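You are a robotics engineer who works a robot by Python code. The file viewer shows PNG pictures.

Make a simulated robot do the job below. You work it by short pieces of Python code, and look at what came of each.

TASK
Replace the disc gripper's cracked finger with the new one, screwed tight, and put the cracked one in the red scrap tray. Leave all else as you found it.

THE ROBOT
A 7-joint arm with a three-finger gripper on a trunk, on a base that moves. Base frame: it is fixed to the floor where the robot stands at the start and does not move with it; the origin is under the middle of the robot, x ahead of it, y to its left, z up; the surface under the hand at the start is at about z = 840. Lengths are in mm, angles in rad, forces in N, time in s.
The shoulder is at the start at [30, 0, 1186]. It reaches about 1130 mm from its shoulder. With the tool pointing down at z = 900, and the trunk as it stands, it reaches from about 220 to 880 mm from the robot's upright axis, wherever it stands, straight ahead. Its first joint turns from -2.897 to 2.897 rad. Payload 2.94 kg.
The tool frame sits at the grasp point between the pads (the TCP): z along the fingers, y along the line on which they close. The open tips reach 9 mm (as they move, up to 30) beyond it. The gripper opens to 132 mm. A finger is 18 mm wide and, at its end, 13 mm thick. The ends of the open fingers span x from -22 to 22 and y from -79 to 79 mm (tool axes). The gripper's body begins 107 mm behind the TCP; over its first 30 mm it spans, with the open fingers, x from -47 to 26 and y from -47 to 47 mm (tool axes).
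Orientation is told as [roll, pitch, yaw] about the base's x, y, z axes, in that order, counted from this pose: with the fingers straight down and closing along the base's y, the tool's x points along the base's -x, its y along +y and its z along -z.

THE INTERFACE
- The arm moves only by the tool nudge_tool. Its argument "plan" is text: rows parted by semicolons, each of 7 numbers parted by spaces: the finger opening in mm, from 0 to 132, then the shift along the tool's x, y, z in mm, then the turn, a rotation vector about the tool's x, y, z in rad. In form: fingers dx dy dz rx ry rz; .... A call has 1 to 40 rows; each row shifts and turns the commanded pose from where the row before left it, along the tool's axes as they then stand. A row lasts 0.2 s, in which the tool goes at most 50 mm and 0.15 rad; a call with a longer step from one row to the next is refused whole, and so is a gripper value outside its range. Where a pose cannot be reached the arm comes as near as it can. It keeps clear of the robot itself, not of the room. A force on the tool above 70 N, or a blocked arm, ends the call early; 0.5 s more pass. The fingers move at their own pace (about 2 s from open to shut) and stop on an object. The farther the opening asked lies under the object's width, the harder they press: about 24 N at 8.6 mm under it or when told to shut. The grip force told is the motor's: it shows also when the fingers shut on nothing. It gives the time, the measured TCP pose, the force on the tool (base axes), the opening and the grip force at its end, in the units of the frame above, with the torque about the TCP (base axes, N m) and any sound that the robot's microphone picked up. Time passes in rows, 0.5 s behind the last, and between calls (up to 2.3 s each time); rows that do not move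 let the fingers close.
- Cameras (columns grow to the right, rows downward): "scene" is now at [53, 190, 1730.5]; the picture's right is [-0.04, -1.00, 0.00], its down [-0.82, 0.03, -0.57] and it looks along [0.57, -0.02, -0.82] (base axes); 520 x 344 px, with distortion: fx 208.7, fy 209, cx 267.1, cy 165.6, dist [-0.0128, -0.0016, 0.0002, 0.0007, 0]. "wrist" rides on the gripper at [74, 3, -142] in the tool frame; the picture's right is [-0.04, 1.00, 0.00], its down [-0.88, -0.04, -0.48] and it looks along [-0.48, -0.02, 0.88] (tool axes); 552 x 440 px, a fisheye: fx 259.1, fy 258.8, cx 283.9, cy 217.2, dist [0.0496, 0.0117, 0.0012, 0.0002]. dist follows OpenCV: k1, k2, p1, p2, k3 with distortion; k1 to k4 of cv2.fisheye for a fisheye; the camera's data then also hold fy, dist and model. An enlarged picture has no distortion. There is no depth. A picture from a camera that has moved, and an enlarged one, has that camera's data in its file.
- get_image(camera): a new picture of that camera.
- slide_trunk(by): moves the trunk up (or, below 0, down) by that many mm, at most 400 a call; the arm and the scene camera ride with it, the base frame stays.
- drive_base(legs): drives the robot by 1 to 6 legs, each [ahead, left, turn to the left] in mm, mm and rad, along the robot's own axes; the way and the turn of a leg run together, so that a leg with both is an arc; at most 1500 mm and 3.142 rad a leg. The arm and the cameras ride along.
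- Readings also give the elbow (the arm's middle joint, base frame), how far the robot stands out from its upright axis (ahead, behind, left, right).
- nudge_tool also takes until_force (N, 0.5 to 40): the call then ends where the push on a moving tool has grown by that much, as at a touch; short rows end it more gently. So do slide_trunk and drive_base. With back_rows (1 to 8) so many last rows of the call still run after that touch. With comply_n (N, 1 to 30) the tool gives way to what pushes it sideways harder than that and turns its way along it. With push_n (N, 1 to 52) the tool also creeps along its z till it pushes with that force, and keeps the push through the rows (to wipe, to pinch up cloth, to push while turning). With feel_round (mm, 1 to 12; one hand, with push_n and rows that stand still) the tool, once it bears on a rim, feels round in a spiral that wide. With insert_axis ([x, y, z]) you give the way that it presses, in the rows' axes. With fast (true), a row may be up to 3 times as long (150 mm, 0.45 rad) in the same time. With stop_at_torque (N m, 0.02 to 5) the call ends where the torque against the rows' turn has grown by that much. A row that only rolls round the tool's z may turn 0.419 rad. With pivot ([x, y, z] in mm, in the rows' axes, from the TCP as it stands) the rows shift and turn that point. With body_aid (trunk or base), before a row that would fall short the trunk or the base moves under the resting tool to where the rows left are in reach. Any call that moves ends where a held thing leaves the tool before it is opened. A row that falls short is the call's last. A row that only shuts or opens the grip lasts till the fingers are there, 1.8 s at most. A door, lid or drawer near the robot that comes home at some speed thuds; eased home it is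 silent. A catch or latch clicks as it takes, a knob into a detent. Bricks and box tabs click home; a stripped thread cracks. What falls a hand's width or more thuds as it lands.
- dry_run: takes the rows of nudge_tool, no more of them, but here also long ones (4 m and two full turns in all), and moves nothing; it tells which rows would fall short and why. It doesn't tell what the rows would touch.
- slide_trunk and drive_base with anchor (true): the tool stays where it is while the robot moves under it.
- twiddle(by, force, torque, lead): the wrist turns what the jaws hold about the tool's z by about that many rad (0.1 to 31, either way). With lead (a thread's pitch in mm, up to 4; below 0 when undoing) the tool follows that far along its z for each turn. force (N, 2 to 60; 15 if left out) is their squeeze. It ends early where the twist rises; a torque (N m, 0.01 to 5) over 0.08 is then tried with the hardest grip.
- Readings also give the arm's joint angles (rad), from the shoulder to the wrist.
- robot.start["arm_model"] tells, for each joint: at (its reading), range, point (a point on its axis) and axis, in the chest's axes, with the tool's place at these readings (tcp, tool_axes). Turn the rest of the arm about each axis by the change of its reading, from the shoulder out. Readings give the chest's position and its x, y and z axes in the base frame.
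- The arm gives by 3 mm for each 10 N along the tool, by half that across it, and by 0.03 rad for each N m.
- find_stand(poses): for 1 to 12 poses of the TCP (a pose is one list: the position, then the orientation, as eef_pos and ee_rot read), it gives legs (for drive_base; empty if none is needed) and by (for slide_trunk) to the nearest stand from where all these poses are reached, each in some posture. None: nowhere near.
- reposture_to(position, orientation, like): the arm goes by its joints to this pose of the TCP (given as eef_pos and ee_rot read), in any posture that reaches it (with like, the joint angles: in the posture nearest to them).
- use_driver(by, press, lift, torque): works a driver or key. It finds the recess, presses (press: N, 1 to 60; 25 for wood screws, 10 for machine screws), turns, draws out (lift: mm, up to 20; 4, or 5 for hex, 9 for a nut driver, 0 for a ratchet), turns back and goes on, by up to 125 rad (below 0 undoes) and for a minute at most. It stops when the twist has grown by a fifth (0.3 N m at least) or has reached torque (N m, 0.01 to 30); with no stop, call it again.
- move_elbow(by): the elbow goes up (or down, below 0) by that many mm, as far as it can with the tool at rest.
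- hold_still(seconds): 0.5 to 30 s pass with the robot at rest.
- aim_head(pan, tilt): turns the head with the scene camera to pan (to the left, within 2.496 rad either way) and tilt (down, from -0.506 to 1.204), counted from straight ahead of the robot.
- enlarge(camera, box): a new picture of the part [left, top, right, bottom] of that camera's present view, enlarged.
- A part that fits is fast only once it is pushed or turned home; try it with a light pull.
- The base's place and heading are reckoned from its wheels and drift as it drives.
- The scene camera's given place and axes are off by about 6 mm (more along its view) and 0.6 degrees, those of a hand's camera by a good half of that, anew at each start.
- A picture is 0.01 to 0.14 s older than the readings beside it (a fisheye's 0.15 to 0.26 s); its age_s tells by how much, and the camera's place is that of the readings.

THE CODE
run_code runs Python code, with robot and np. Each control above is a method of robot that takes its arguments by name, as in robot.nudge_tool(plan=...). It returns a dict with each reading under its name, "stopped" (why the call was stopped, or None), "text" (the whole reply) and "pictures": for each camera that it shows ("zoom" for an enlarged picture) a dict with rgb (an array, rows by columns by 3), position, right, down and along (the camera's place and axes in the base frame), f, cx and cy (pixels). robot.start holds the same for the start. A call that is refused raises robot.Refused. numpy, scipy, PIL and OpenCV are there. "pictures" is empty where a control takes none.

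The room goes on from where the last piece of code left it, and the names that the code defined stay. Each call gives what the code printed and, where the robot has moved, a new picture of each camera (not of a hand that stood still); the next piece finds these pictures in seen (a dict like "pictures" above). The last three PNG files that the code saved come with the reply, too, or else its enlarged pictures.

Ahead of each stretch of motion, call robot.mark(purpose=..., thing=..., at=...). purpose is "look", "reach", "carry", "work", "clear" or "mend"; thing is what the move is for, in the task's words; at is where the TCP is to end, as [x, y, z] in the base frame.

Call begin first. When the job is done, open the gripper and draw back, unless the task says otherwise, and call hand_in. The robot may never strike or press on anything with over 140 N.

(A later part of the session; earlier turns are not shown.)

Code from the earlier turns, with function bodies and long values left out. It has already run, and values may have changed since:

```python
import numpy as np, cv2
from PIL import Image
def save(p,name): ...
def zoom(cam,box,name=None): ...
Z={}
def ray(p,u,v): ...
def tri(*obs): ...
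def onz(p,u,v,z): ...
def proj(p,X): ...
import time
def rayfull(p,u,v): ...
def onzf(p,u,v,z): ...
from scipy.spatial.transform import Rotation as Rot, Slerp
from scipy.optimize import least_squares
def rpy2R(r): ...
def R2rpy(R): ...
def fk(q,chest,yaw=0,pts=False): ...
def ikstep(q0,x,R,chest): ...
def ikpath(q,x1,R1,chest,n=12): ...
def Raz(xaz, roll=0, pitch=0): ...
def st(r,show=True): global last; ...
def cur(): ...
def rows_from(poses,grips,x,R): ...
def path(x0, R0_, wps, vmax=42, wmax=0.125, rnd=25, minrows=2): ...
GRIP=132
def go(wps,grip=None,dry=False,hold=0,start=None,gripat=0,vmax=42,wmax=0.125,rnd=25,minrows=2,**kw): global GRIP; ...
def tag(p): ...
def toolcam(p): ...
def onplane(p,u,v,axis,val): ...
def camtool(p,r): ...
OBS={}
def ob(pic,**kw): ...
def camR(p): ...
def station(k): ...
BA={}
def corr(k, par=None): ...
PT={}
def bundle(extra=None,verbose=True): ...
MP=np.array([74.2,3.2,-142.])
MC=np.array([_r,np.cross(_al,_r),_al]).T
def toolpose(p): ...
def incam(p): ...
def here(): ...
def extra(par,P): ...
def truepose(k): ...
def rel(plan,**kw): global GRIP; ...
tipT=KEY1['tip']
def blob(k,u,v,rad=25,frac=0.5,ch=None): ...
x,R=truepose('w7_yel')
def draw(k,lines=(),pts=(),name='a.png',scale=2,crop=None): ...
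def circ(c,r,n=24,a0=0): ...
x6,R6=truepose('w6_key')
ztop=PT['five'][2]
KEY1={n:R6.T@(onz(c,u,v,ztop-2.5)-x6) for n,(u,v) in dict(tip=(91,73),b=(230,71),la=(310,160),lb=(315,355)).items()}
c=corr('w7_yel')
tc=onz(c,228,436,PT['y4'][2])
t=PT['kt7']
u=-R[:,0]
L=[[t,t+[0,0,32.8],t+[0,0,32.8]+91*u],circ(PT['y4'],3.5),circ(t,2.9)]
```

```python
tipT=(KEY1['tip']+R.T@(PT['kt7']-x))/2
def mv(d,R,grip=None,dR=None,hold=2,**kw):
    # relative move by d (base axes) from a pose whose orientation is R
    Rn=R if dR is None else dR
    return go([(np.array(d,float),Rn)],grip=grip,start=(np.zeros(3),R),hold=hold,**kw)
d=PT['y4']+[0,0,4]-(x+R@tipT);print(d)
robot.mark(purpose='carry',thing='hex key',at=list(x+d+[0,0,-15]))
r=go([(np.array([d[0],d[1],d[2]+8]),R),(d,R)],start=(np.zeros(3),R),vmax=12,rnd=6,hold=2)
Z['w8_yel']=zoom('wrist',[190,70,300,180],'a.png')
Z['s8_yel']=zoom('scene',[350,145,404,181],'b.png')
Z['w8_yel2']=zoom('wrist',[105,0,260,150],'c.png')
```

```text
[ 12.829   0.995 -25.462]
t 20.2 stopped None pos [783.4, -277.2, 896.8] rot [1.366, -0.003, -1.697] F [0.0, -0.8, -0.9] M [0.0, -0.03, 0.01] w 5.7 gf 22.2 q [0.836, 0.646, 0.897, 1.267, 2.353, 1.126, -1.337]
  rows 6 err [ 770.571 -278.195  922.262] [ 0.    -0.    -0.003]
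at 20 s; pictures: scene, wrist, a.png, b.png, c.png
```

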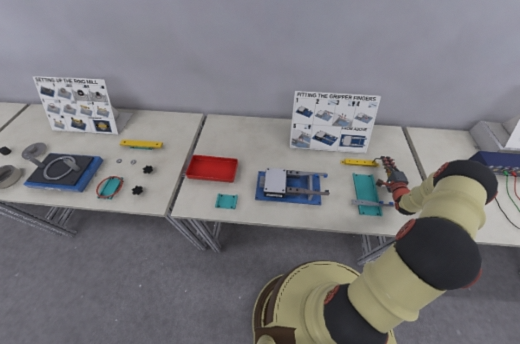

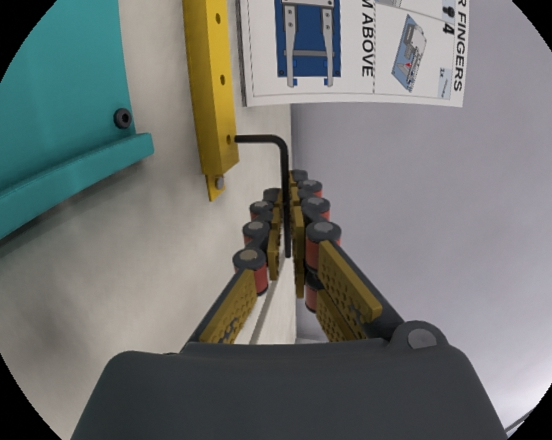

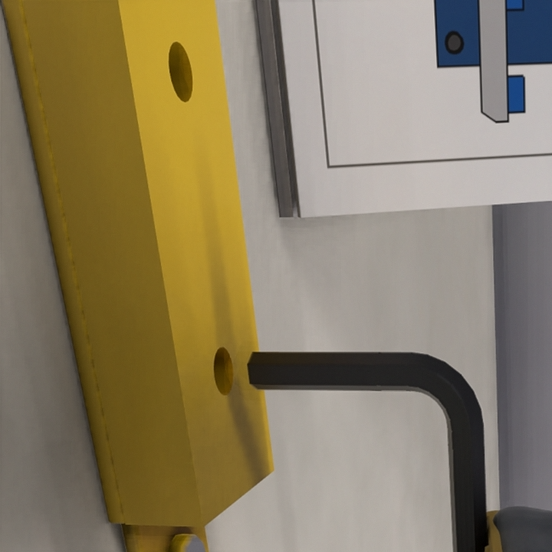

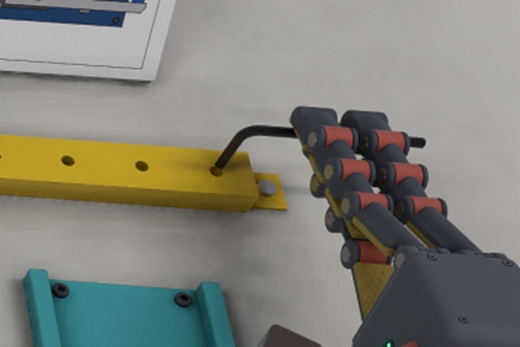

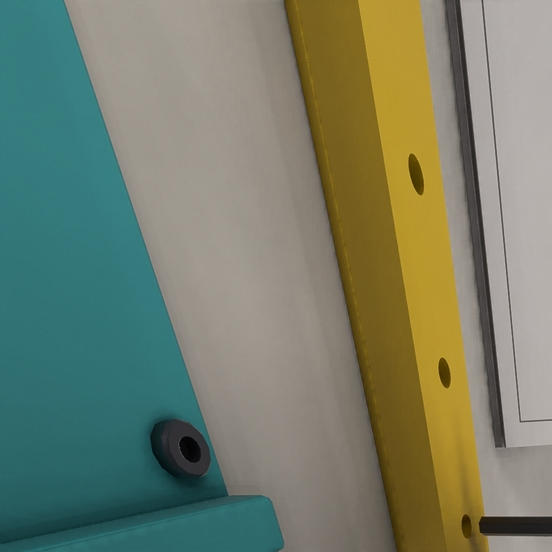

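```python
for k,n,u,v in [('w8_yel','y4',223,371),('w8_yel','y3',181,72),('w8_yel2','y2',416,174),('s8_yel','y3',142,166),('s8_yel','y2',68,160)]:
    b=blob(k,u,v,rad=36 if v<200 and k[0]=='w' else (24 if k[0]=='w' else 12),ch=0,frac=0.5);print(k,n,b);OBS[(k,n)]=b[0]
OBS[('w8_yel','y4')]=(223,371)
ob('w8_yel',kt8=(252,370.5));ob('w8_yel2',t3=(191,449));ob('s8_yel',y4=(215.9,171.7),yb2=(267,188),t3=(184,299),t4=(61,290),kt8=(219.5,166))
bundle(extra,verbose=False)
x,R=truepose('w8_yel');print(x,R2rpy(R),BA['mw'],PT['y4'],PT['kt8'],x+R@tipT)
t=PT['kt8'];u=-R[:,0]
L=[[t,t+[0,0,32.8],t+[0,0,32.8]+91*u],circ(PT['y4'],3.5),circ(t,2.9)]
draw('w8_yel',L,name='a.png',scale=4,crop=(190,320,330,420));draw('s8_yel',L,name='b.png',scale=8,crop=(195,115,275,190))
```

```text
w8_yel y4 ((224.5, 374.1), (21.2, 54.0))
w8_yel y3 ((180.0, 71.5), (21.4, 60.1))
w8_yel2 y2 ((415.5, 173.9), (11.3, 39.9))
s8_yel y3 ((141.4, 165.7), (9.6, 13.3))
s8_yel y2 ((67.2, 160.6), (9.7, 13.2))
[ 781.529 -277.867  897.827] [ 1.367 -0.004 -1.694] [-0.85  -0.889 -4.207  0.005 -0.001 -0.004] [ 806.191 -235.315  856.11 ] [ 806.507 -235.338  860.762] [ 806.776 -234.979  860.494]
at 20 s; pictures: a.png, b.png
```

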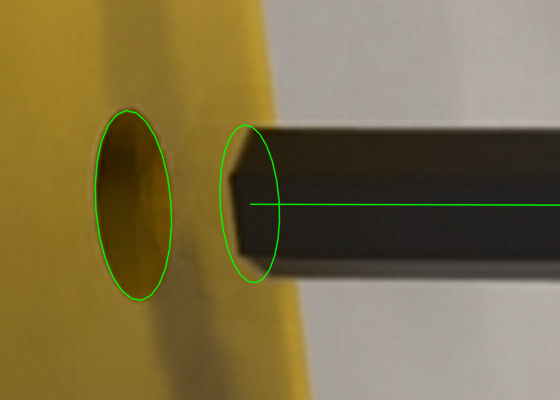

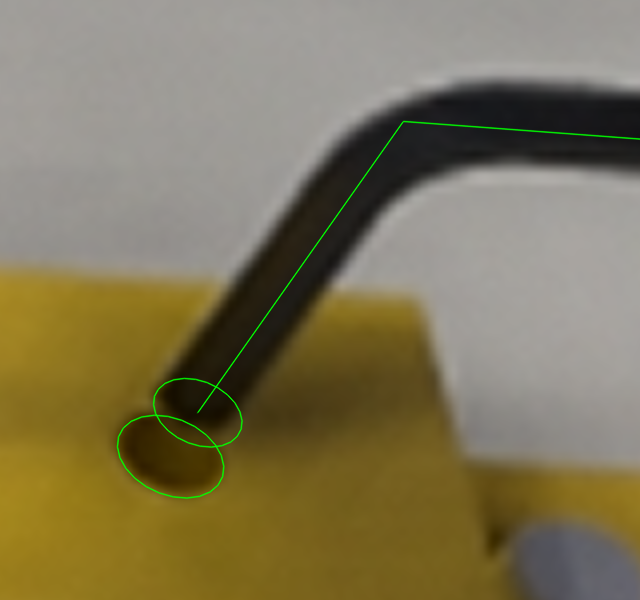

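```python
def steps(ds,R,grip=None):
    g=GRIP if grip is None else grip
    return ';'.join('%.2f %.3f %.3f %.3f 0 0 0'%(g,*(R.T@np.array(d,float))) for d in ds)
z0=here()[0]
r=rel(steps([[-0.4,-0.1,-2],[0,0,-1.5],[0,0,-1.5],[0,0,-1.5]]+[[0,0,-2.5]]*3+[[0,0,-1.2]]*5,R),until_force=3.5)
print(here()[0]-z0)
Z['w9_yel']=zoom('wrist',[200,70,310,180],'a.png')
```

```text
t 23.2 stopped stopped in row 12: the force on the tool changed by as much as was asked; the commanded pose now lies on the row's line, as far along as the tool got pos [782.4, -276.2, 879.0] rot [1.366, 0.003, -1.694] F [0.2, -1.7, -0.2] M [0.03, -0.04, -0.01] w 5.7 gf 22.3 q [0.836, 0.686, 0.901, 1.239, 2.356, 1.14, -1.344]
[ -1.327   0.073 -17.779]
at 23 s; pictures: scene, wrist, a.png
```

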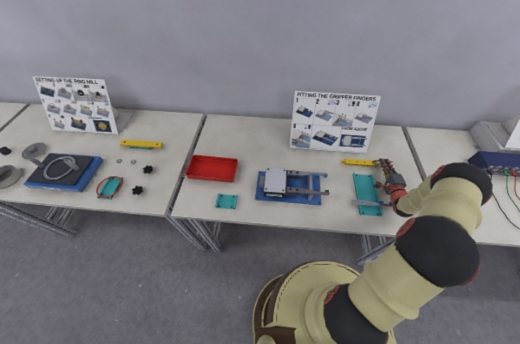

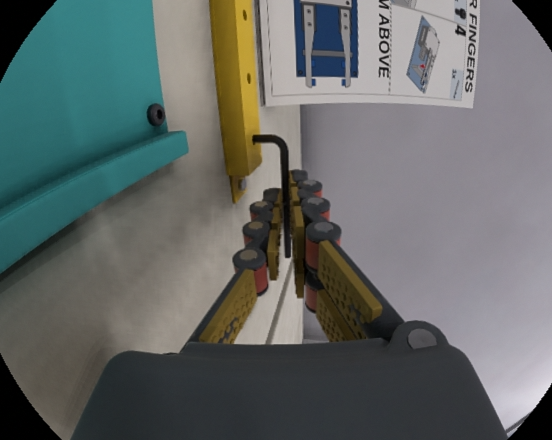

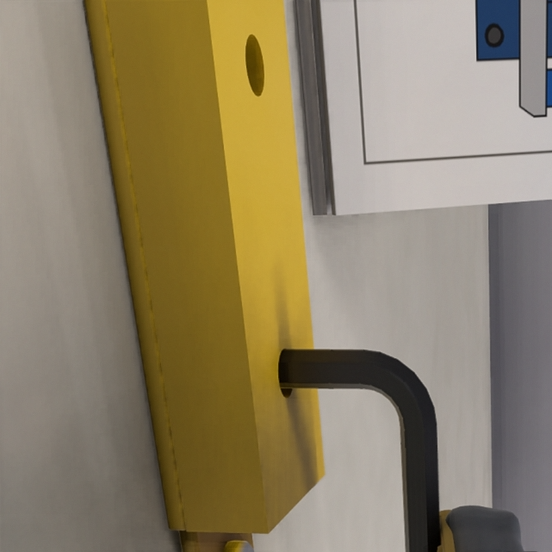

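```python
Z['w9_yel2']=zoom('wrist',[140,0,290,150])
x,R=here();PARK1=(x,R);PARK1read=cur()
axp=x+R@np.array([0,0,19.8])
u=R[:,0].copy();u[2]=0;u/=np.linalg.norm(u);az=np.degrees(np.arctan2(u[1],u[0]));print(az,axp)
robot.mark(purpose='clear',thing='hex key',at=list(x-14*R[:,2]))
r=rel('20 0 0 0 0 0 0;20 0 0 0 0 0 0')
Z['w10_yel']=zoom('wrist',[200,100,340,280],'a.png')
Z['s10_yel']=zoom('scene',[350,145,404,181],'b.png')
```

```text
83.01990927980391 [ 800.282 -279.75   875.185]
t 24.3 stopped None pos [782.4, -276.1, 878.8] rot [1.366, 0.003, -1.694] F [-1.1, 0.1, -0.8] M [0.04, -0.01, -0.02] w 20.0 gf 0.0 q [0.836, 0.686, 0.901, 1.239, 2.356, 1.138, -1.342]
at 24 s; pictures: scene, wrist, a.png, b.png
```

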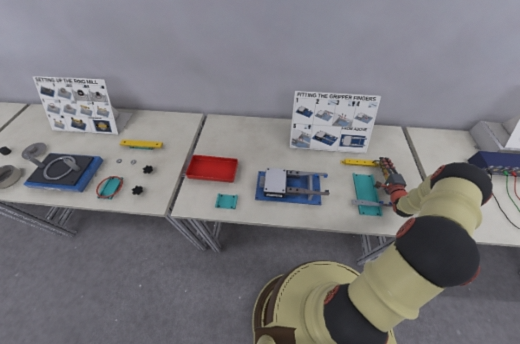

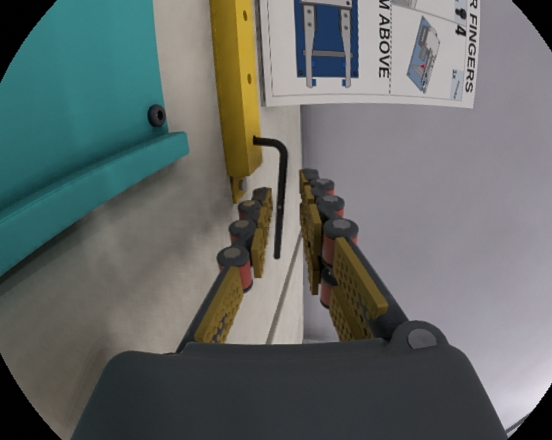

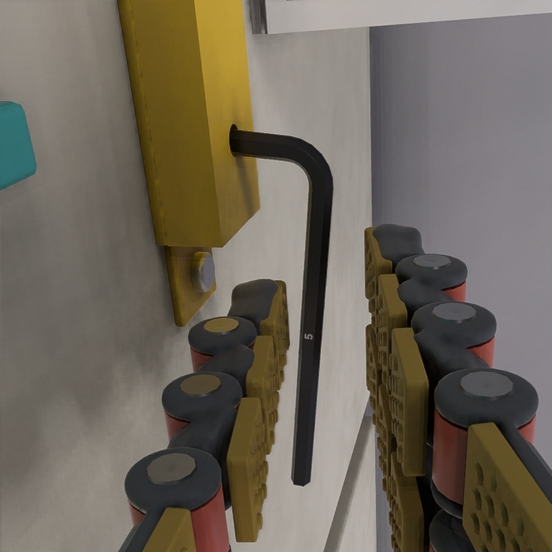

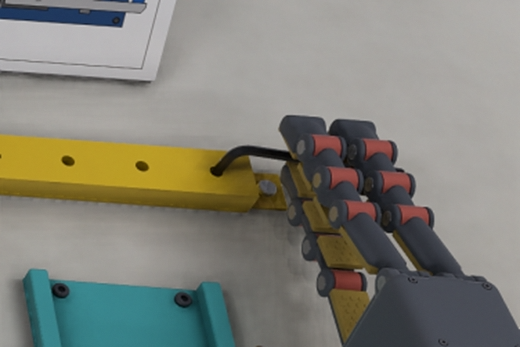

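```python
ob('w10_yel',yb2=(206,272))
Z['w10_yel2']=zoom('wrist',[140,0,290,150],'c.png')
def onpl(c,u_,v_,p0,n):
    o,d=ray(c,u_,v_);return o+d*((p0-o)@n)/(d@n)
c=corr('w10_yel');n=np.cross(u,[0,0,1])
# align this view on the hole seen in it
h=onz(c,234,140,PT['y4'][2]);print(h,PT['y4'])
P=[onpl(c,a,b,axp,n) for a,b in [(321,200),(312,337),(302,483)]];print(P)
d=P[0]-P[2];print('droop deg',np.degrees(np.arcsin(d[2]/np.linalg.norm(d))))
S=[onpl(c,a,b,axp,n) for a,b in [(236,142),(285,147)]];print(S)
cs=corr('s10_yel');print(onz(cs,280,153.5,874),onz(cs,250,151,875))
```

```text
[ 805.  -235.2  856.1] [ 806.191 -235.315  856.11 ]
[array([ 804.089, -248.652,  875.197]), array([ 799.853, -283.25 ,  871.305]), array([ 794.26 , -328.934,  866.049])]
droop deg 6.452766339840319
[array([ 805.66 , -235.819,  856.297]), array([ 805.525, -236.925,  867.568])]
[ 804.6 -261.3  874. ] [ 805.9 -244.9  875. ]
at 24 s; pictures: c.png
```

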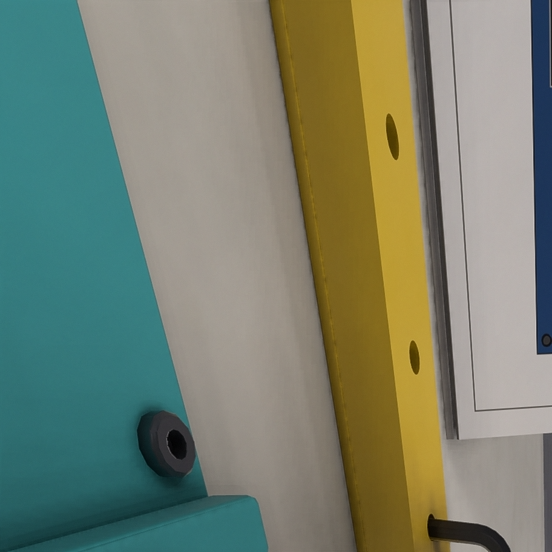

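```python
dr=np.radians(6.45)
def frame(xa,za):
    za=za/np.linalg.norm(za);xa=xa-za*(xa@za);xa/=np.linalg.norm(xa);return np.array([xa,np.cross(za,xa),za]).T
ez=np.array([0,0,1.])
R2=frame(u*np.cos(dr)+ez*np.sin(dr),-ez*np.cos(dr)+u*np.sin(dr))
corner=np.array([806.0,-238.0,876.4])
g2=corner-R2@np.array([8,0,16.5])
x,R=here()
sl=Slerp([0,1],Rot.from_matrix([R,R2]))
wps=[(x-13*R[:,2],R)]
a0=axp+[0,0,-4];a1=corner-8*R2[:,0]
for s in (0.25,0.5,0.75,1):
    Rs=sl(s).as_matrix();a=a0+(a1-a0)*s**1.5;wps.append((a-Rs[:,2]*(39 if s==1 else 41),Rs))
print(wps[-1][0],g2)
robot.mark(purpose='reach',thing='hex key',at=list(g2))
r=go(wps,start=(x,R),vmax=14,wmax=0.12,rnd=5,hold=2)
print(here()[0]-wps[-1][0])
Z['w11_key']=zoom('wrist',[215,130,355,270],'a.png')
Z['w11_yel']=zoom('wrist',[215,40,355,200],'b.png')
Z['s11_yel']=zoom('scene',[345,140,399,176],'c.png')
```

```text
[ 804.502 -250.239  914.254] [ 804.809 -247.73   891.897]
t 27.8 stopped None pos [804.8, -248.7, 913.8] rot [-0.002, 0.112, -1.693] F [-0.2, 0.5, -0.3] M [0.01, 0.03, 0.02] w 20.0 gf 0.0 q [0.593, 1.051, -0.065, 1.194, 0.117, 1.012, 1.033]
  rows 16 err [ 0.298  1.539 -0.454] [-0.     0.002 -0.   ]
[ 1.218 -0.846  2.586]
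at 28 s; pictures: scene, wrist, a.png, b.png, c.png
```

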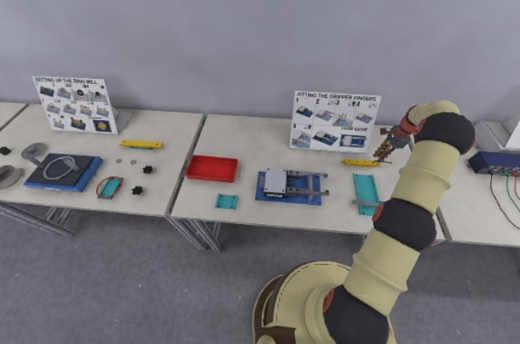

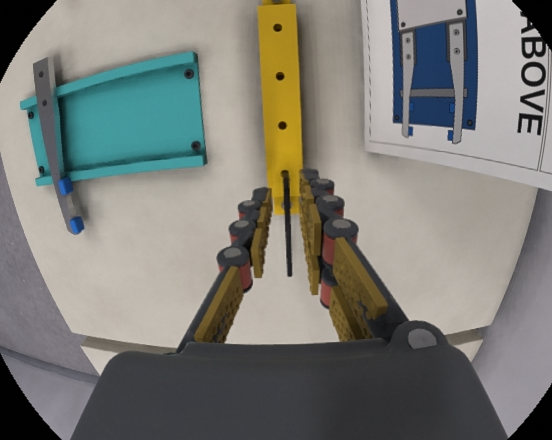

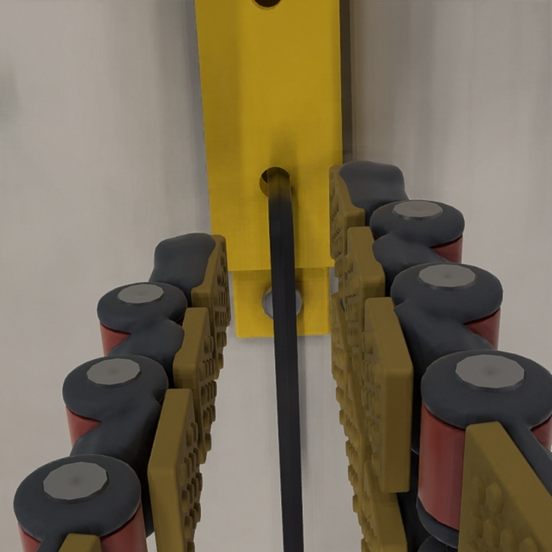

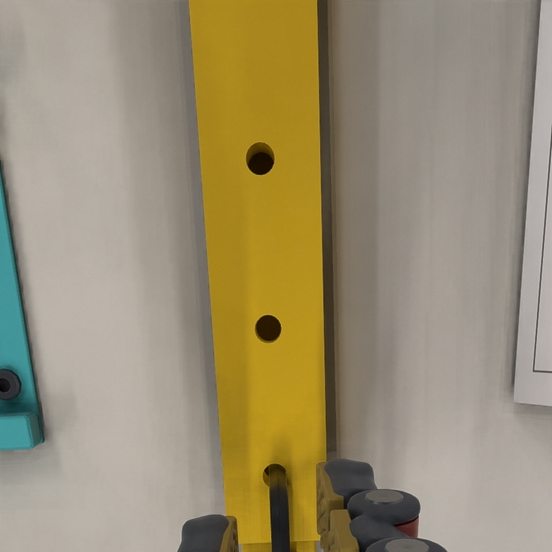

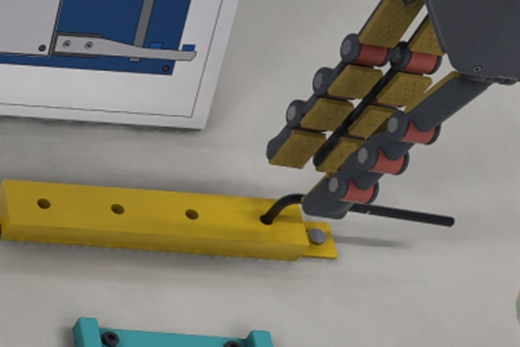

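```python
Z['w11_new']=zoom('wrist',[15,40,215,200],'a.png')
Z['w11_y1']=zoom('wrist',[235,0,325,90],'b.png')
```

```text
at 28 s; pictures: a.png, b.png
```

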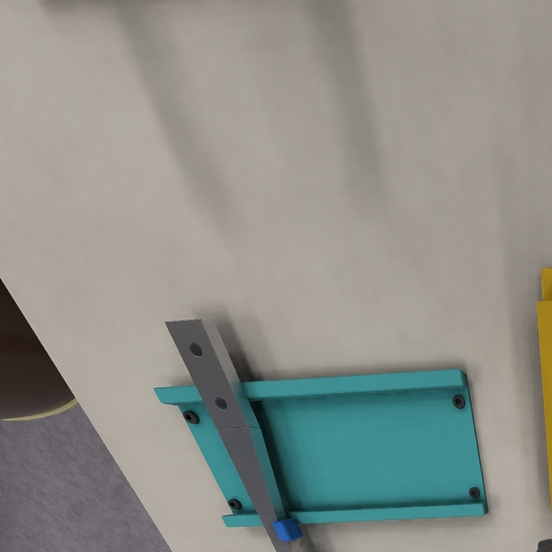

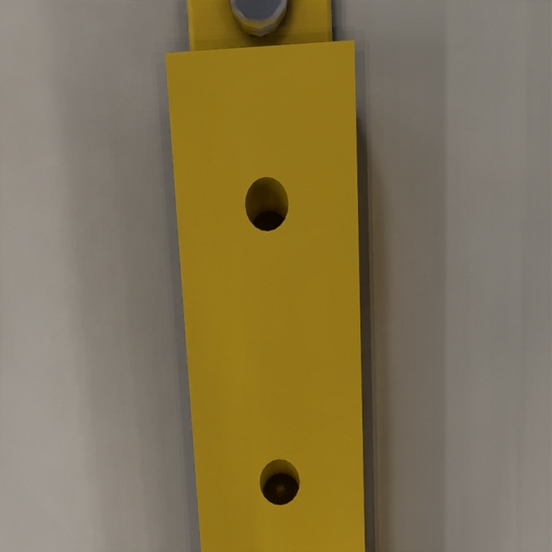

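```python
ob('w11_y1',y1=(266.5,203.5),y2=(279.5,482));ob('w11_yel',y2=(260,158.5),y3=(268,328));ob('w11_key',y4=(274.5,182.5))
ob('w11_new',n2=(195,349),n1=(221,403),t2=(189,417),t1=(233,505),t4=(458,401),t3=(474,493))
ob('s11_yel',y1=(43,204),y2=(117,209),y3=(191,214),yb2=(317,236))
ob('w10_yel2',y2=(392,136.5),y3=(414.5,357.5),t3=(176,443));ob('w10_yel',y4=(235,140))
def bundle(extra=None,verbose=True,show=None):
    names=sorted({n for _,n in OBS});names=[n for n in names if sum(1 for k,m in OBS if m==n)>=2]
    sts=sorted({station(k) for k,_ in OBS});pics=sorted({k for k,_ in OBS})
    X0=[PT[n] if n in PT else tri(*[(Z[k],*OBS[(k,m)]) for k,m in OBS if m==n])[0] for n in names]
    byp={k:[(names.index(n),uv) for (kk,n),uv in OBS.items() if kk==k and n in names] for k in pics}
    byp={k:(np.array([a for a,_ in v]),np.array([b for _,b in v],float)) for k,v in byp.items() if v}
    def un(v):
        par={'mw':v[:6],'ms':v[6:12],'odo':v[12:15]}
        for i,s in enumerate(sts): par[s]=v[15+6*i:21+6*i]
        A=v[15+6*len(sts):].reshape(-1,3);return par,dict(zip(names,A)),A
    def res(v,det=False):
        par,P,A=un(v);out=[];D=[]
        for k,(ii,uv) in byp.items():
            c=corr(k,par);d=(A[ii]-c['position'])@camR(c);e=d[:,:2]/d[:,2:]*c['f']+[c['cx'],c['cy']]-uv;out.append(e.ravel())
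            if det: D+=[(round(float(np.linalg.norm(a)),1),k,names[i]) for a,i in zip(e,ii)]
        if det: return D
        out+=[par['mw']/[2.5,2.5,3,.005,.005,.005],par['ms']/[5,5,8,.009,.009,.009],par['odo']/[4,4,.008]]
        for s in sts: out.append(par[s]/[1.1,1.1,1.1,.002,.002,.002])
        for grp in (['ks1','ks2','ks3','ks4','t1','t2','t3','t4'],['y1','y2','y3','y4'],['p1','p2','p3','p4'],['h1','h2','h3','h4'],['A','B','C','D'],['n1','n2']):
            zz=np.array([P[n][2] for n in grp if n in P]);out.append((zz-zz.mean())/.2)
        if extra: out.append(extra(par,P))
        return np.concatenate(out)
    v0=np.r_[BA['mw'],BA['ms'],BA['odo'],np.ravel([BA.get(s,np.zeros(6)) for s in sts]),np.ravel(X0)]
    s=least_squares(res,v0,loss='soft_l1',f_scale=2,x_scale='jac',max_nfev=25);par,P,_=un(s.x);BA.clear();BA.update(par);PT.update(P)
    print('worst',sorted(res(s.x,True))[::-1][:5],'mw',par['mw'][:3],par['mw'][3:]*1e3)
    if verbose:
        for k in par: print(k,par[k][:3],par[k][3:]*1000)
    for n in (names if verbose else show or []): print(n,P[n].round(2))
def extra(par,P):
    m=par['mw']
    q=dict(Z['w2_key']);q['position']=MP+MC@m[:3];C=MC@Rot.from_rotvec(m[3:]).as_matrix();q['right'],q['down'],q['along']=C.T
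    def op(u,v,x):
        o,d=ray(q,u,v);return o+d*(x-o[0])/d[0]
    a=op(265,391,9);b=op(373,304,22)
    return [(a[1]+b[1])/2/0.3,((a[2]+b[2])/2-29.5)/1.5]
t0=time.time();bundle(extra);print(time.time()-t0)
x,R=truepose('w11_key');print(x,R2rpy(R))
c=corr('w10_yel');n=np.cross(u,[0,0,1]);P=[onpl(c,a,b,PT['y4'],n) for a,b in [(321,200),(312,337),(302,483)]];S=[onpl(c,a,b,PT['y4'],n) for a,b in [(236,142),(285,147)]];print(P,S)
c=corr('w11_key');print([onz(c,a,b,z) for a,b,z in [(283,240,876),(289,400,872.5),(293,545,869)]])
T=incam(Z['w11_key']);print(onplane(T,224,237,0,9),onplane(T,331,167,0,22))
```

```text
worst [(1.8, 'w1_yel', 't4'), (1.5, 's2_yel2', 't3'), (1.4, 'w7_yel', 'yb2'), (1.3, 's_fix', 'h1'), (1.3, 's1_key', 'five')] mw [-0.83  -1.128 -3.551] [ 6.519 -1.794 -4.458]
mw [-0.83  -1.128 -3.551] [ 6.519 -1.794 -4.458]
ms [ 0.914  1.117 -3.671] [  6.972  -1.649 -11.774]
odo [ 1.825 -0.174  0.   ] []
s [-0.424  0.201  0.44 ] [ 0.857 -0.034  0.05 ]
s1 [ 0.172 -0.018 -0.032] [ 0.621 -0.148  0.731]
s11 [-0.01  -0.129  0.006] [-0.35  -0.01  -0.192]
s2 [ 0.031  0.15  -0.287] [-0.464 -0.121  0.001]
s7 [ 0.058 -0.109 -0.016] [-0.449 -0.016 -0.044]
s8 [ 0.083 -0.136 -0.082] [-0.42   0.018 -0.087]
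w [ 0.569 -0.214  1.328] [ 0.564 -0.148  0.201]
w1 [ 2.429  1.402 -0.937] [-2.147  0.156  1.56 ]
w10 [-0.159 -0.154  0.223] [-0.179 -0.169  0.132]
w11 [-0.205  0.778 -0.112] [ 0.389  0.43  -0.645]
w2 [ 0.771  0.753 -1.775] [-0.035 -0.125  0.177]
w3 [ 0.229 -0.53   0.186] [-0.101  0.053  0.086]
w4 [-0.73  -0.3    0.421] [-0.043  0.382 -0.246]
w6 [-0.794 -0.493  0.461] [0.186 0.225 0.886]
w7 [-0.149 -0.383 -0.801] [ 0.864 -0.029 -0.199]
w8 [-1.272 -0.566  0.71 ] [ 0.118 -1.29  -1.104]
A [627.43 186.77 914.84]
B [630.82 216.66 914.68]
C [718.12 176.75 914.74]
D [721.38 206.62 914.73]
five [595.41 513.38 856.2 ]
h1 [626.67 249.24 910.14]
h2 [635.05 324.92 910.15]
h3 [733.78 236.99 910.15]
h4 [742.58 313.04 910.15]
ks1 [580.05 485.47 845.18]
ks2 [586.62 542.86 845.28]
ks3 [633.62 479.33 845.31]
ks4 [640.41 536.69 845.29]
kt7 [ 794.24 -236.56  885.36]
kt8 [ 807.1  -235.64  860.29]
n1 [ 583.13 -113.61  859.65]
n2 [586.08 -83.71 859.7 ]
p1 [589.97  80.73 851.68]
p2 [623.19 368.77 851.67]
p4 [764.62 352.72 851.68]
t1 [ 530.04 -175.89  845.19]
t2 [ 537.15 -112.52  845.22]
t3 [ 732.41 -198.78  845.33]
t4 [ 738.92 -135.25  845.26]
y1 [ 820.14 -116.49  855.86]
y2 [ 815.62 -156.15  855.76]
y3 [ 811.15 -195.82  855.74]
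y4 [ 806.53 -235.49  855.76]
yb1 [822.68 -83.65 846.52]
yb2 [ 802.49 -266.96  845.43]
3.599684476852417
[ 805.41  -250.242  916.71 ] [-0.001  0.112 -1.69 ]
[array([ 804.907, -248.769,  875.112]), array([ 800.669, -283.383,  871.213]), array([ 795.079, -329.045,  865.95 ])] [array([ 806.481, -235.916,  856.18 ]), array([ 806.344, -237.028,  867.472])]
[array([ 807.1, -243.3,  876. ]), array([ 802.5, -280.9,  872.5]), array([ 797.3, -320.8,  869. ])]
[  9.  -10.2  27.7] [22.  10.3 27.5]
at 28 s; pictures: none, as the robot has not moved
```

```python
corner=np.array([807.4,-238.1,876.3])
g2=corner-R@np.array([8,0,15.5]);d=g2-x;print(d,R.T@d)
robot.mark(purpose='reach',thing='hex key',at=list(g2))
r=rel(steps([d*0.35,d*0.35,d*0.2,d*0.1,[0,0,0]],R,14),until_force=5)
Z['w12_key']=zoom('wrist',[215,130,355,270],'a.png')
Z['s12_yel']=zoom('scene',[345,140,399,176],'c.png')
print(here()[0]-g2)
```

```text
[  0.845   2.534 -25.897] [-0.283  0.553 26.027]
t 29.3 stopped None pos [807.2, -245.3, 889.3] rot [-0.005, 0.114, -1.692] F [-0.2, -0.4, 0.5] M [-0.02, -0.01, 0.01] w 14.1 gf 0.1 q [0.59, 1.079, -0.051, 1.182, 0.12, 0.984, 1.033]
[ 0.171  1.899 -0.505]
at 29 s; pictures: scene, wrist, a.png, c.png
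```

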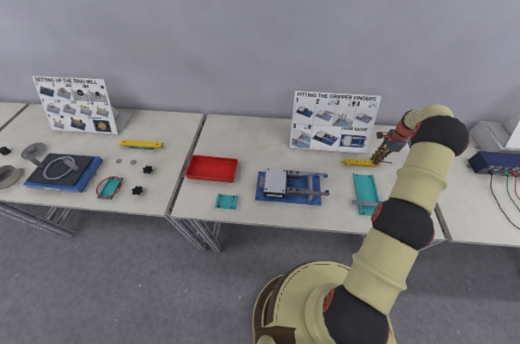

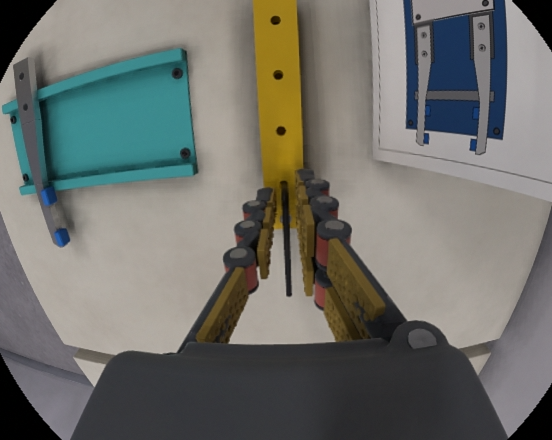

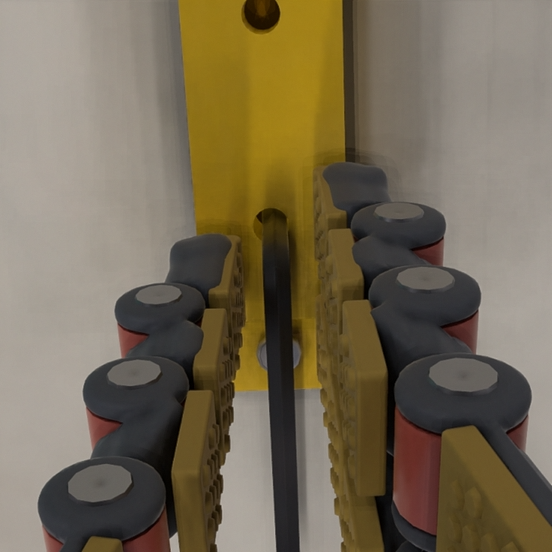

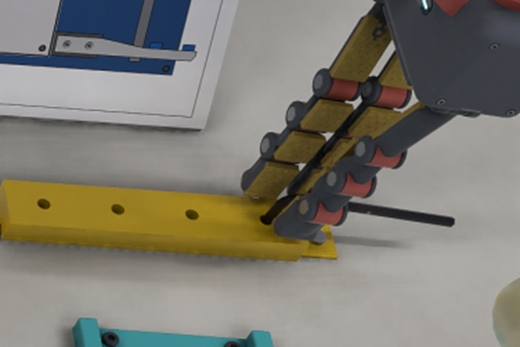

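```python
Z['w12_yel']=zoom('wrist',[215,0,355,145],'a.png')
def holes(k,names,rad=30,frac=0.75):
    c=corr(k)
    for n in names:
        uv=proj(c,PT[n])
        if not(15<uv[0]<Z[k]['rgb'].shape[1]-15 and 15<uv[1]<Z[k]['rgb'].shape[0]-15): continue
        b=blob(k,*uv,rad=rad,ch=0,frac=frac);print(k,n,uv.round(1),b);OBS[(k,n)]=b[0]
holes('w12_yel',['y1','y2','y3'])
ob('w12_key',y4=(271,225))
bundle(extra,verbose=False,show=['y4'])
x,R=truepose('w12_key');print(x,'corner in tool',R.T@(PT['y4']+corner-[806.53,-235.49,855.76]-x))
```

```text
w12_yel y1 [247.  121.8] ((244.5, 115.0), (34.1, 43.3))
w12_yel y2 [257.4 337.4] ((255.0, 330.9), (31.0, 35.5))
w12_yel y3 [266.2 517.4] ((263.7, 510.7), (29.0, 29.9))
worst [(1.8, 'w1_yel', 't4'), (1.5, 's2_yel2', 't3'), (1.4, 'w7_yel', 'yb2'), (1.3, 's_fix', 'h1'), (1.3, 's1_key', 'five')] mw [-0.838 -1.028 -3.685] [ 6.663 -1.743 -4.318]
y4 [ 806.36 -235.19  855.83]
[ 806.502 -247.04   890.989] corner in tool [ 7.554 -0.313 15.577]
at 29 s; pictures: a.png
```

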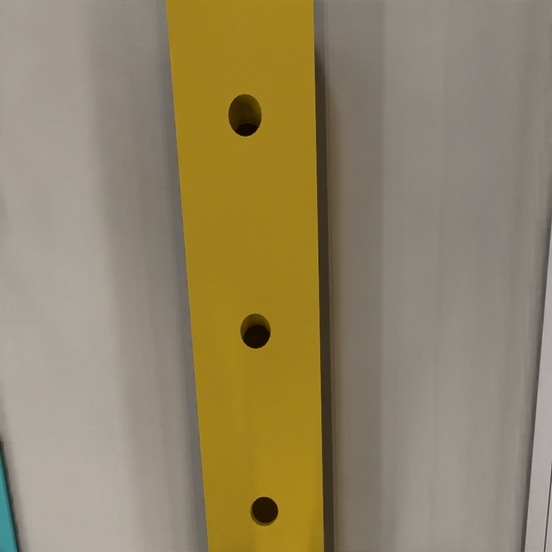

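```python
r=rel('14 -0.3 -0.6 0 0 0 0;0 0 0 0 0 0 0;0 0 0 0 0 0 0;0 0 0 0 0 0 0')
Z['w13_key']=zoom('wrist',[235,150,335,250],'a.png')
Z['s13_yel']=zoom('scene',[345,140,399,176],'c.png')
Z['w13_yel']=zoom('wrist',[215,0,355,145])
G2pose=here();G2read=cur()
```

```text
t 30.8 stopped None pos [806.3, -246.3, 887.5] rot [-0.005, 0.115, -1.692] F [0.0, -0.3, 0.3] M [-0.02, -0.02, 0.02] w 4.7 gf 22.3 q [0.592, 1.077, -0.049, 1.185, 0.12, 0.983, 1.03]
at 31 s; pictures: scene, wrist, a.png, c.png
```

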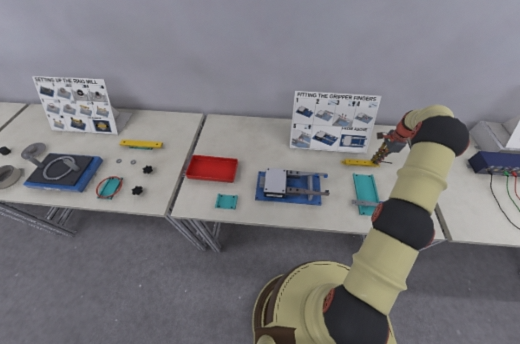

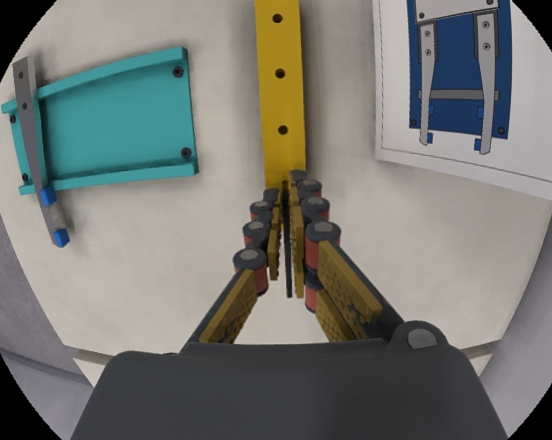

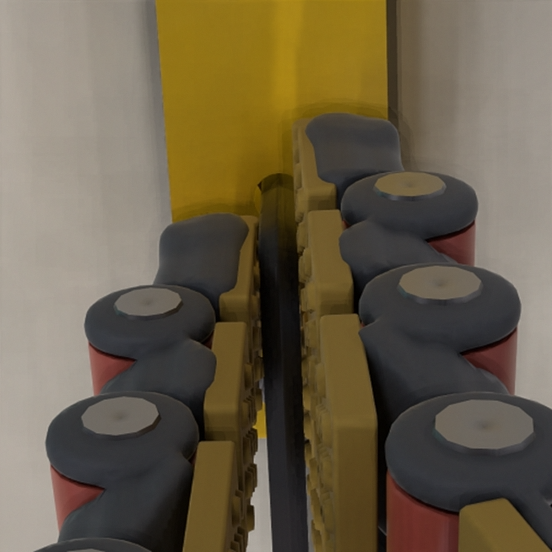

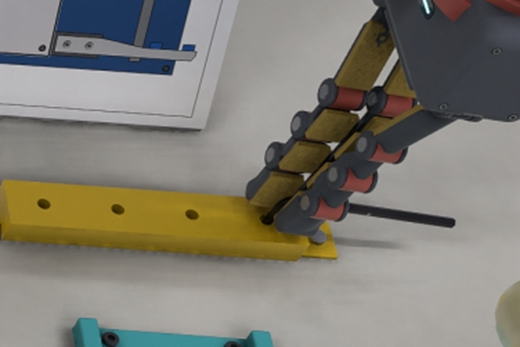

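```python
def topview(k,c0,half=8,res=30,gain=1.0,gamma=1.0):
    # view of the level plane through c0: picture right = -y, up = +x
    c=corr(k);n=int(2*half*res);g=(np.arange(n)+.5)/res-half
    U,V=np.meshgrid(g,g);X=np.stack([c0[0]-V,c0[1]-U,np.full_like(U,c0[2])],-1)
    d=(X-c['position'])@camR(c);mx=(d[...,0]/d[...,2]*c['f']+c['cx']).astype(np.float32);my=(d[...,1]/d[...,2]*c['f']+c['cy']).astype(np.float32)
    im=cv2.remap(Z[k]['rgb'].astype(np.uint8),mx,my,cv2.INTER_CUBIC)
    return np.clip(255*(im/255.*gain)**gamma,0,255).astype(np.uint8)
def hexfit(im,res=30,half=8,mask=None):
    g=cv2.GaussianBlur(im.astype(np.float32).mean(2),(0,0),2);best=[]
    def sc(p):
        cx,cy,a=p;s=0
        for j in range(6):
            nn=a+np.radians(30+60*j);nv=np.array([np.cos(nn),np.sin(nn)]);tv=np.array([-nv[1],nv[0]])
            for t in (-1.1,-.55,0,.55,1.1):
                for rr,sg in ((2.85,1),(2.35,-1)):
                    q=np.array([cx,cy])+rr*nv+t*tv;s+=sg*cv2.getRectSubPix(g,(1,1),((half-q[1])*res-.5,(half-q[0])*res-.5))[0,0]
        return -s
    from scipy.optimize import minimize
    for a in np.radians([0,20,40]):
        o=minimize(sc,[0,0,a],method='Nelder-Mead',options=dict(initial_simplex=[[0,0,a],[.3,0,a],[0,.3,a],[0,0,a+.15]]));best.append((o.fun,o.x))
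    p=min(best,key=lambda b:b[0])[1];return p[0],p[1],(np.degrees(p[2])+30)%60-30
ims=[]
for n in 'AB':
    im=topview('w1_scr',PT[n],gain=2.5);print(n,hexfit(im));ims.append(im)
Image.fromarray(np.hstack(ims)).save('a.png')
```

```text
A (np.float64(0.18194849660626583), np.float64(0.022783402443493084), np.float64(-5.731173902559917))
B (np.float64(0.1683078331141912), np.float64(-0.23297900748885061), np.float64(-5.484656167017434))
at 31 s; pictures: a.png
```

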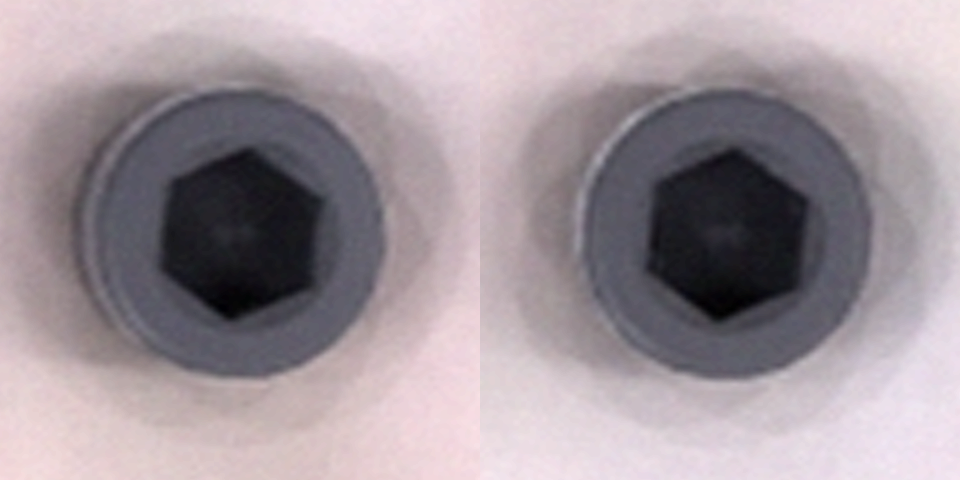

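```python
tip2=np.array([7.9,0,48.4])
x,R=here()
RA=Raz(114)
xa=PT['A']+[0,0,15]-RA@tip2
wps=[(x-R[:,2]*20,R),(x-R[:,2]*45,R),(np.array([745,-90,1000]),Raz(95)),(xa+[15,-35,18],Raz(112)),(xa,RA)]
robot.mark(purpose='carry',thing='hex key',at=list(xa))
r=go(wps[:1],start=(x,R),vmax=8,until_force=8) if False else None
P=[(x-R[:,2]*s,R) for s in (3,8,15)]+path(x-R[:,2]*15,R,wps[1:],rnd=20)+[(xa,RA)]*2
r=st(robot.nudge_tool(plan=rows_from(P,[0]*len(P),x,R)))
print(here()[0]-xa)
Z['w14_key']=zoom('wrist',[235,130,335,230],'a.png')
Z['w14_fix']=zoom('wrist',[170,20,380,230],'b.png')
Z['s14_fix']=zoom('scene',[265,165,325,205],'c.png')
```

```text
t 35.4 stopped None pos [630.1, 183.5, 977.0] rot [0.003, -0.005, -1.156] F [0.8, -1.1, -0.9] M [0.0, 0.02, 0.02] w 4.7 gf 22.3 q [-0.065, 0.3, 0.206, 2.084, -0.007, 0.543, 1.225]
[-1.037  1.414 -0.52 ]
at 35 s; pictures: scene, wrist, a.png, b.png, c.png
```

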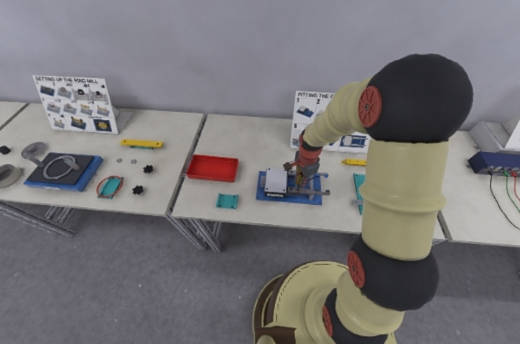

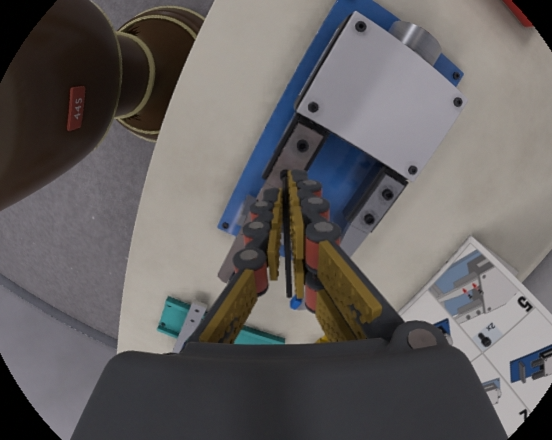

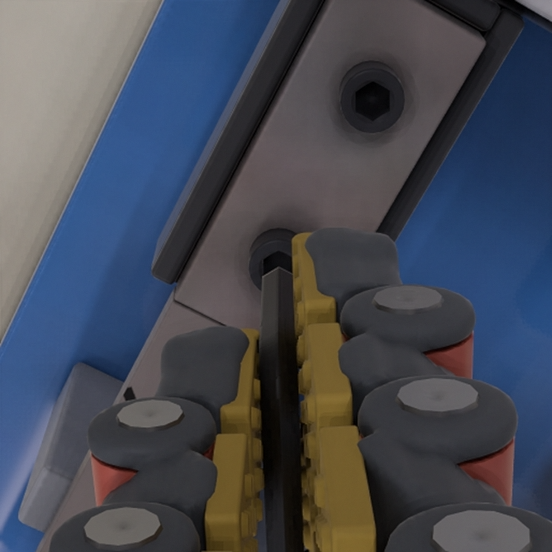

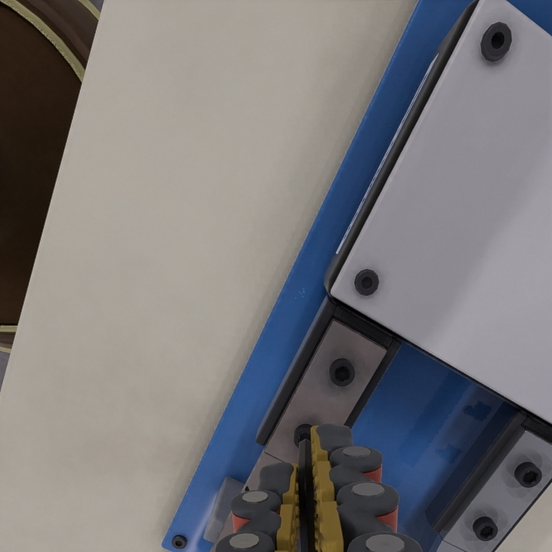

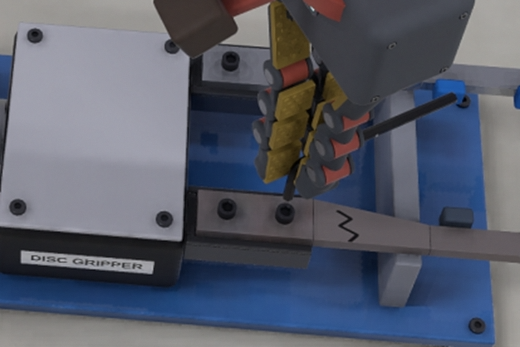

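```python
Z['w14_h']=zoom('wrist',[340,70,480,235],'a.png')
Z['s14_z']=zoom('scene',[283,176,313,196],'b.png')
ob('w14_key',B=(372,100));ob('w14_fix',h1=(367,282),h2=(497,39),B=(342.5,372.5),C=(485,529),D=(528,474),p1=(179,542))
ob('s14_fix',A=(285,210),B=(227,207),h1=(164,217),h2=(17,205),h4=(35,34),D=(231,59),p1=(477,325))
bundle(extra,verbose=False,show=['A','B'])
x,R=truepose('w14_key');print(x,R2rpy(R))
T=incam(Z['w14_key'])
for z in (47,48.4,50): print(z,onplane(T,278,267,2,z),onplane(T,262.5,275,2,z))
print('A in tool',R.T@(PT['A']-x))
print('tri',R.T@(tri((corr('w14_key'),277.5,283),(corr('s14_fix'),288.5,196.5))[0]-x))
```

```text
worst [(1.8, 'w1_yel', 't4'), (1.7, 's14_fix', 'B'), (1.5, 'w7_yel', 'yb2'), (1.4, 's2_yel2', 't3'), (1.3, 's1_key', 'five')] mw [-1.006 -1.282 -3.928] [ 6.771 -1.053 -4.238]
A [627.45 186.56 914.71]
B [630.83 216.37 914.55]
[629.106 182.508 979.33 ] [ 0.004 -0.005 -1.154]
47 [10.9  0.  47. ] [ 9.7 -2.3 47. ]
48.4 [10.4  0.  48.4] [ 9.2 -2.3 48.4]
50 [ 9.8 -0.  50. ] [ 8.7 -2.4 50. ]
A in tool [ 4.719 -0.158 64.601]
tri [ 6.393 -0.244 49.696]
at 35 s; pictures: a.png, b.png
```

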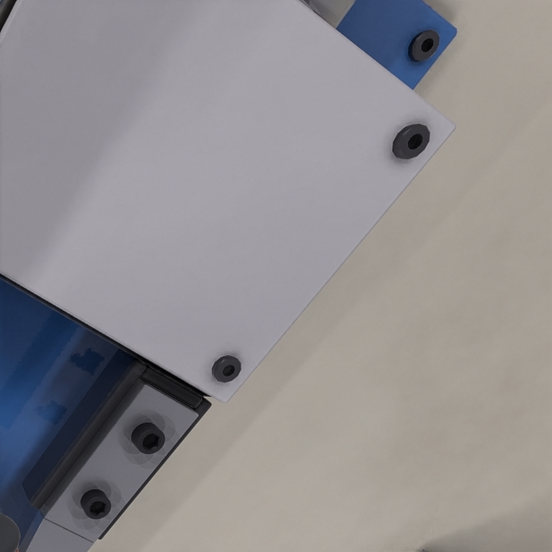

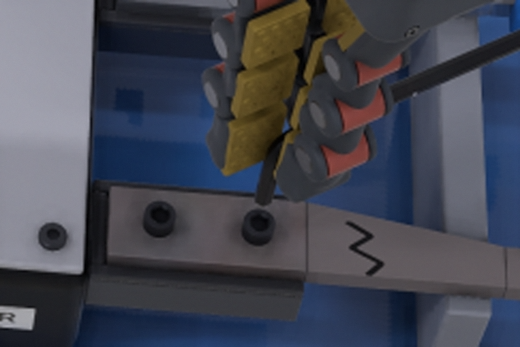

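```python
ob('w14_h',h3=(228,370),h4=(414,141),p4=(427,45),D=(152,439),C=(100,505))
tip2=np.array([7.7,0,48.4])
Rv=Raz(114)
d=PT['A']+[0,0,3]-Rv@tip2-x;print(d)
robot.mark(purpose='reach',thing="first screw of the cracked finger",at=list(x+d+[0,0,-6.5]))
r=go([(x+d,Rv)],start=(x,R),vmax=7,hold=2)
Z['w15_key']=zoom('wrist',[235,125,335,225],'a.png')
Z['w15_h']=zoom('wrist',[280,10,480,235],'b.png')
Z['s15_z']=zoom('scene',[283,176,313,196],'c.png')
```

```text
[  1.473  -2.986 -13.225]
t 37.0 stopped None pos [630.4, 178.9, 961.5] rot [-0.007, -0.003, -1.147] F [-0.1, -0.5, -1.3] M [-0.02, 0.0, 0.01] w 4.7 gf 22.7 q [-0.054, 0.328, 0.218, 2.07, -0.009, 0.527, 1.208]
  rows 6 err [-0.179 -0.623 -4.606] [-0.006  0.005  0.005]
at 37 s; pictures: scene, wrist, a.png, b.png, c.png
```

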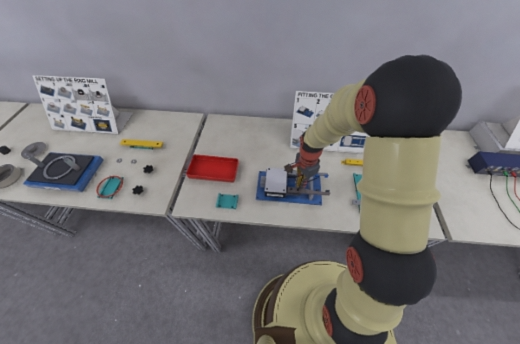

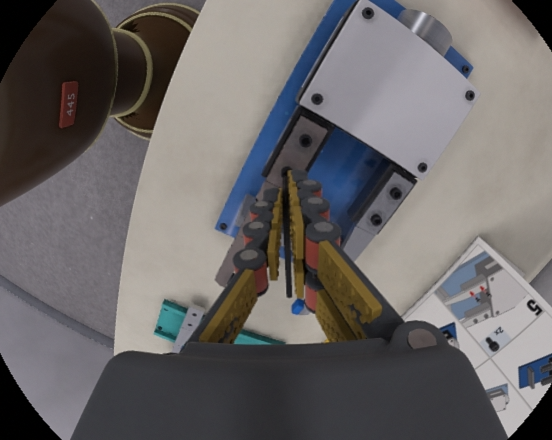

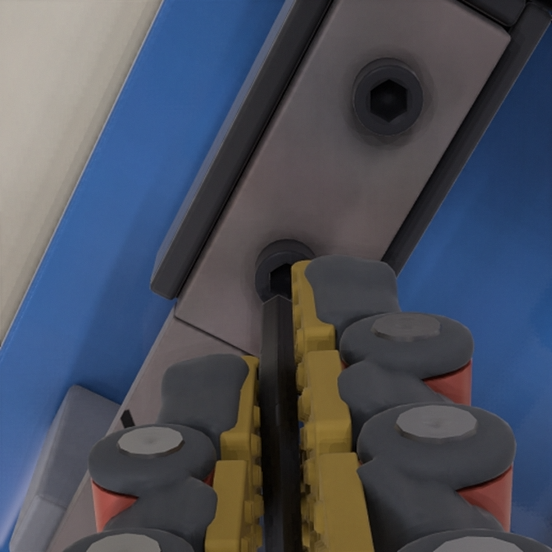

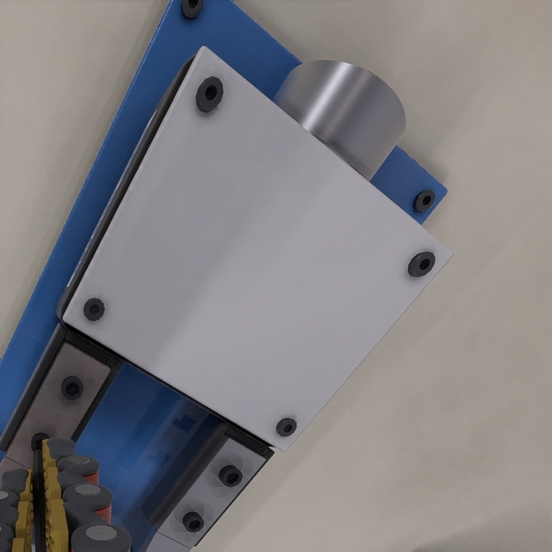

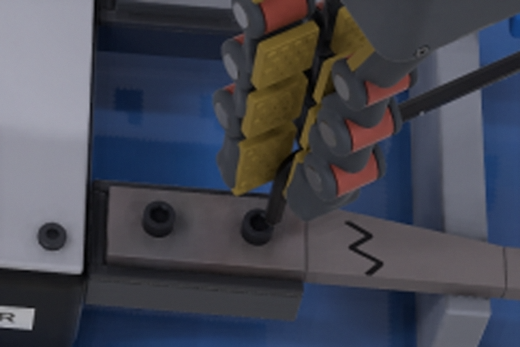

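```python
ob('w15_key',B=(389,100));ob('w15_h',h1=(94,309),h2=(209,93),h3=(288,428),h4=(425,264),p4=(427,201),D=(233,477),C=(195,523),B=(73,387))
ob('s15_z',B=(159,214),h1=(52,235))
bundle(extra,verbose=False,show=['A','B'])
x,R=truepose('w15_key');print(x,R2rpy(R),here()[0],R2rpy(here()[1]))
print('A in tool',R.T@(PT['A']-x),'tip',x+R@tip2)
def hexa(c,R,af=5.0,a0=0): return [c+R@(af/np.sqrt(3)*np.array([np.cos(t),np.sin(t),0])) for t in a0+np.radians(np.arange(0,361,60))]
t=x+R@tip2
L=[circ(PT['A'],5),circ(PT['B'],5),circ(PT['A'],3,6,np.radians(-6)),circ(PT['B'],3,6,np.radians(-6)),hexa(t-0.5*R[:,2],R)]
draw('w15_key',L,name='a.png',scale=3,crop=(220,40,450,340));draw('s15_z',L,name='b.png',scale=4,crop=(130,150,330,270))
```

```text
worst [(2.4, 'w14_fix', 'D'), (2.2, 'w14_fix', 'C'), (1.9, 'w14_h', 'C'), (1.8, 'w1_yel', 't4'), (1.7, 'w15_h', 'B')] mw [-0.877 -1.023 -3.961] [ 6.57  -1.67  -3.692]
A [627.33 186.87 914.4 ]
B [630.7  216.71 914.24]
[630.963 175.961 964.427] [-0.005 -0.002 -1.151] [630.464 177.791 962.502] [-0.006 -0.001 -1.146]
A in tool [11.526  1.353 50.003] tip [627.657 182.826 916.014]
at 37 s; pictures: a.png, b.png
```

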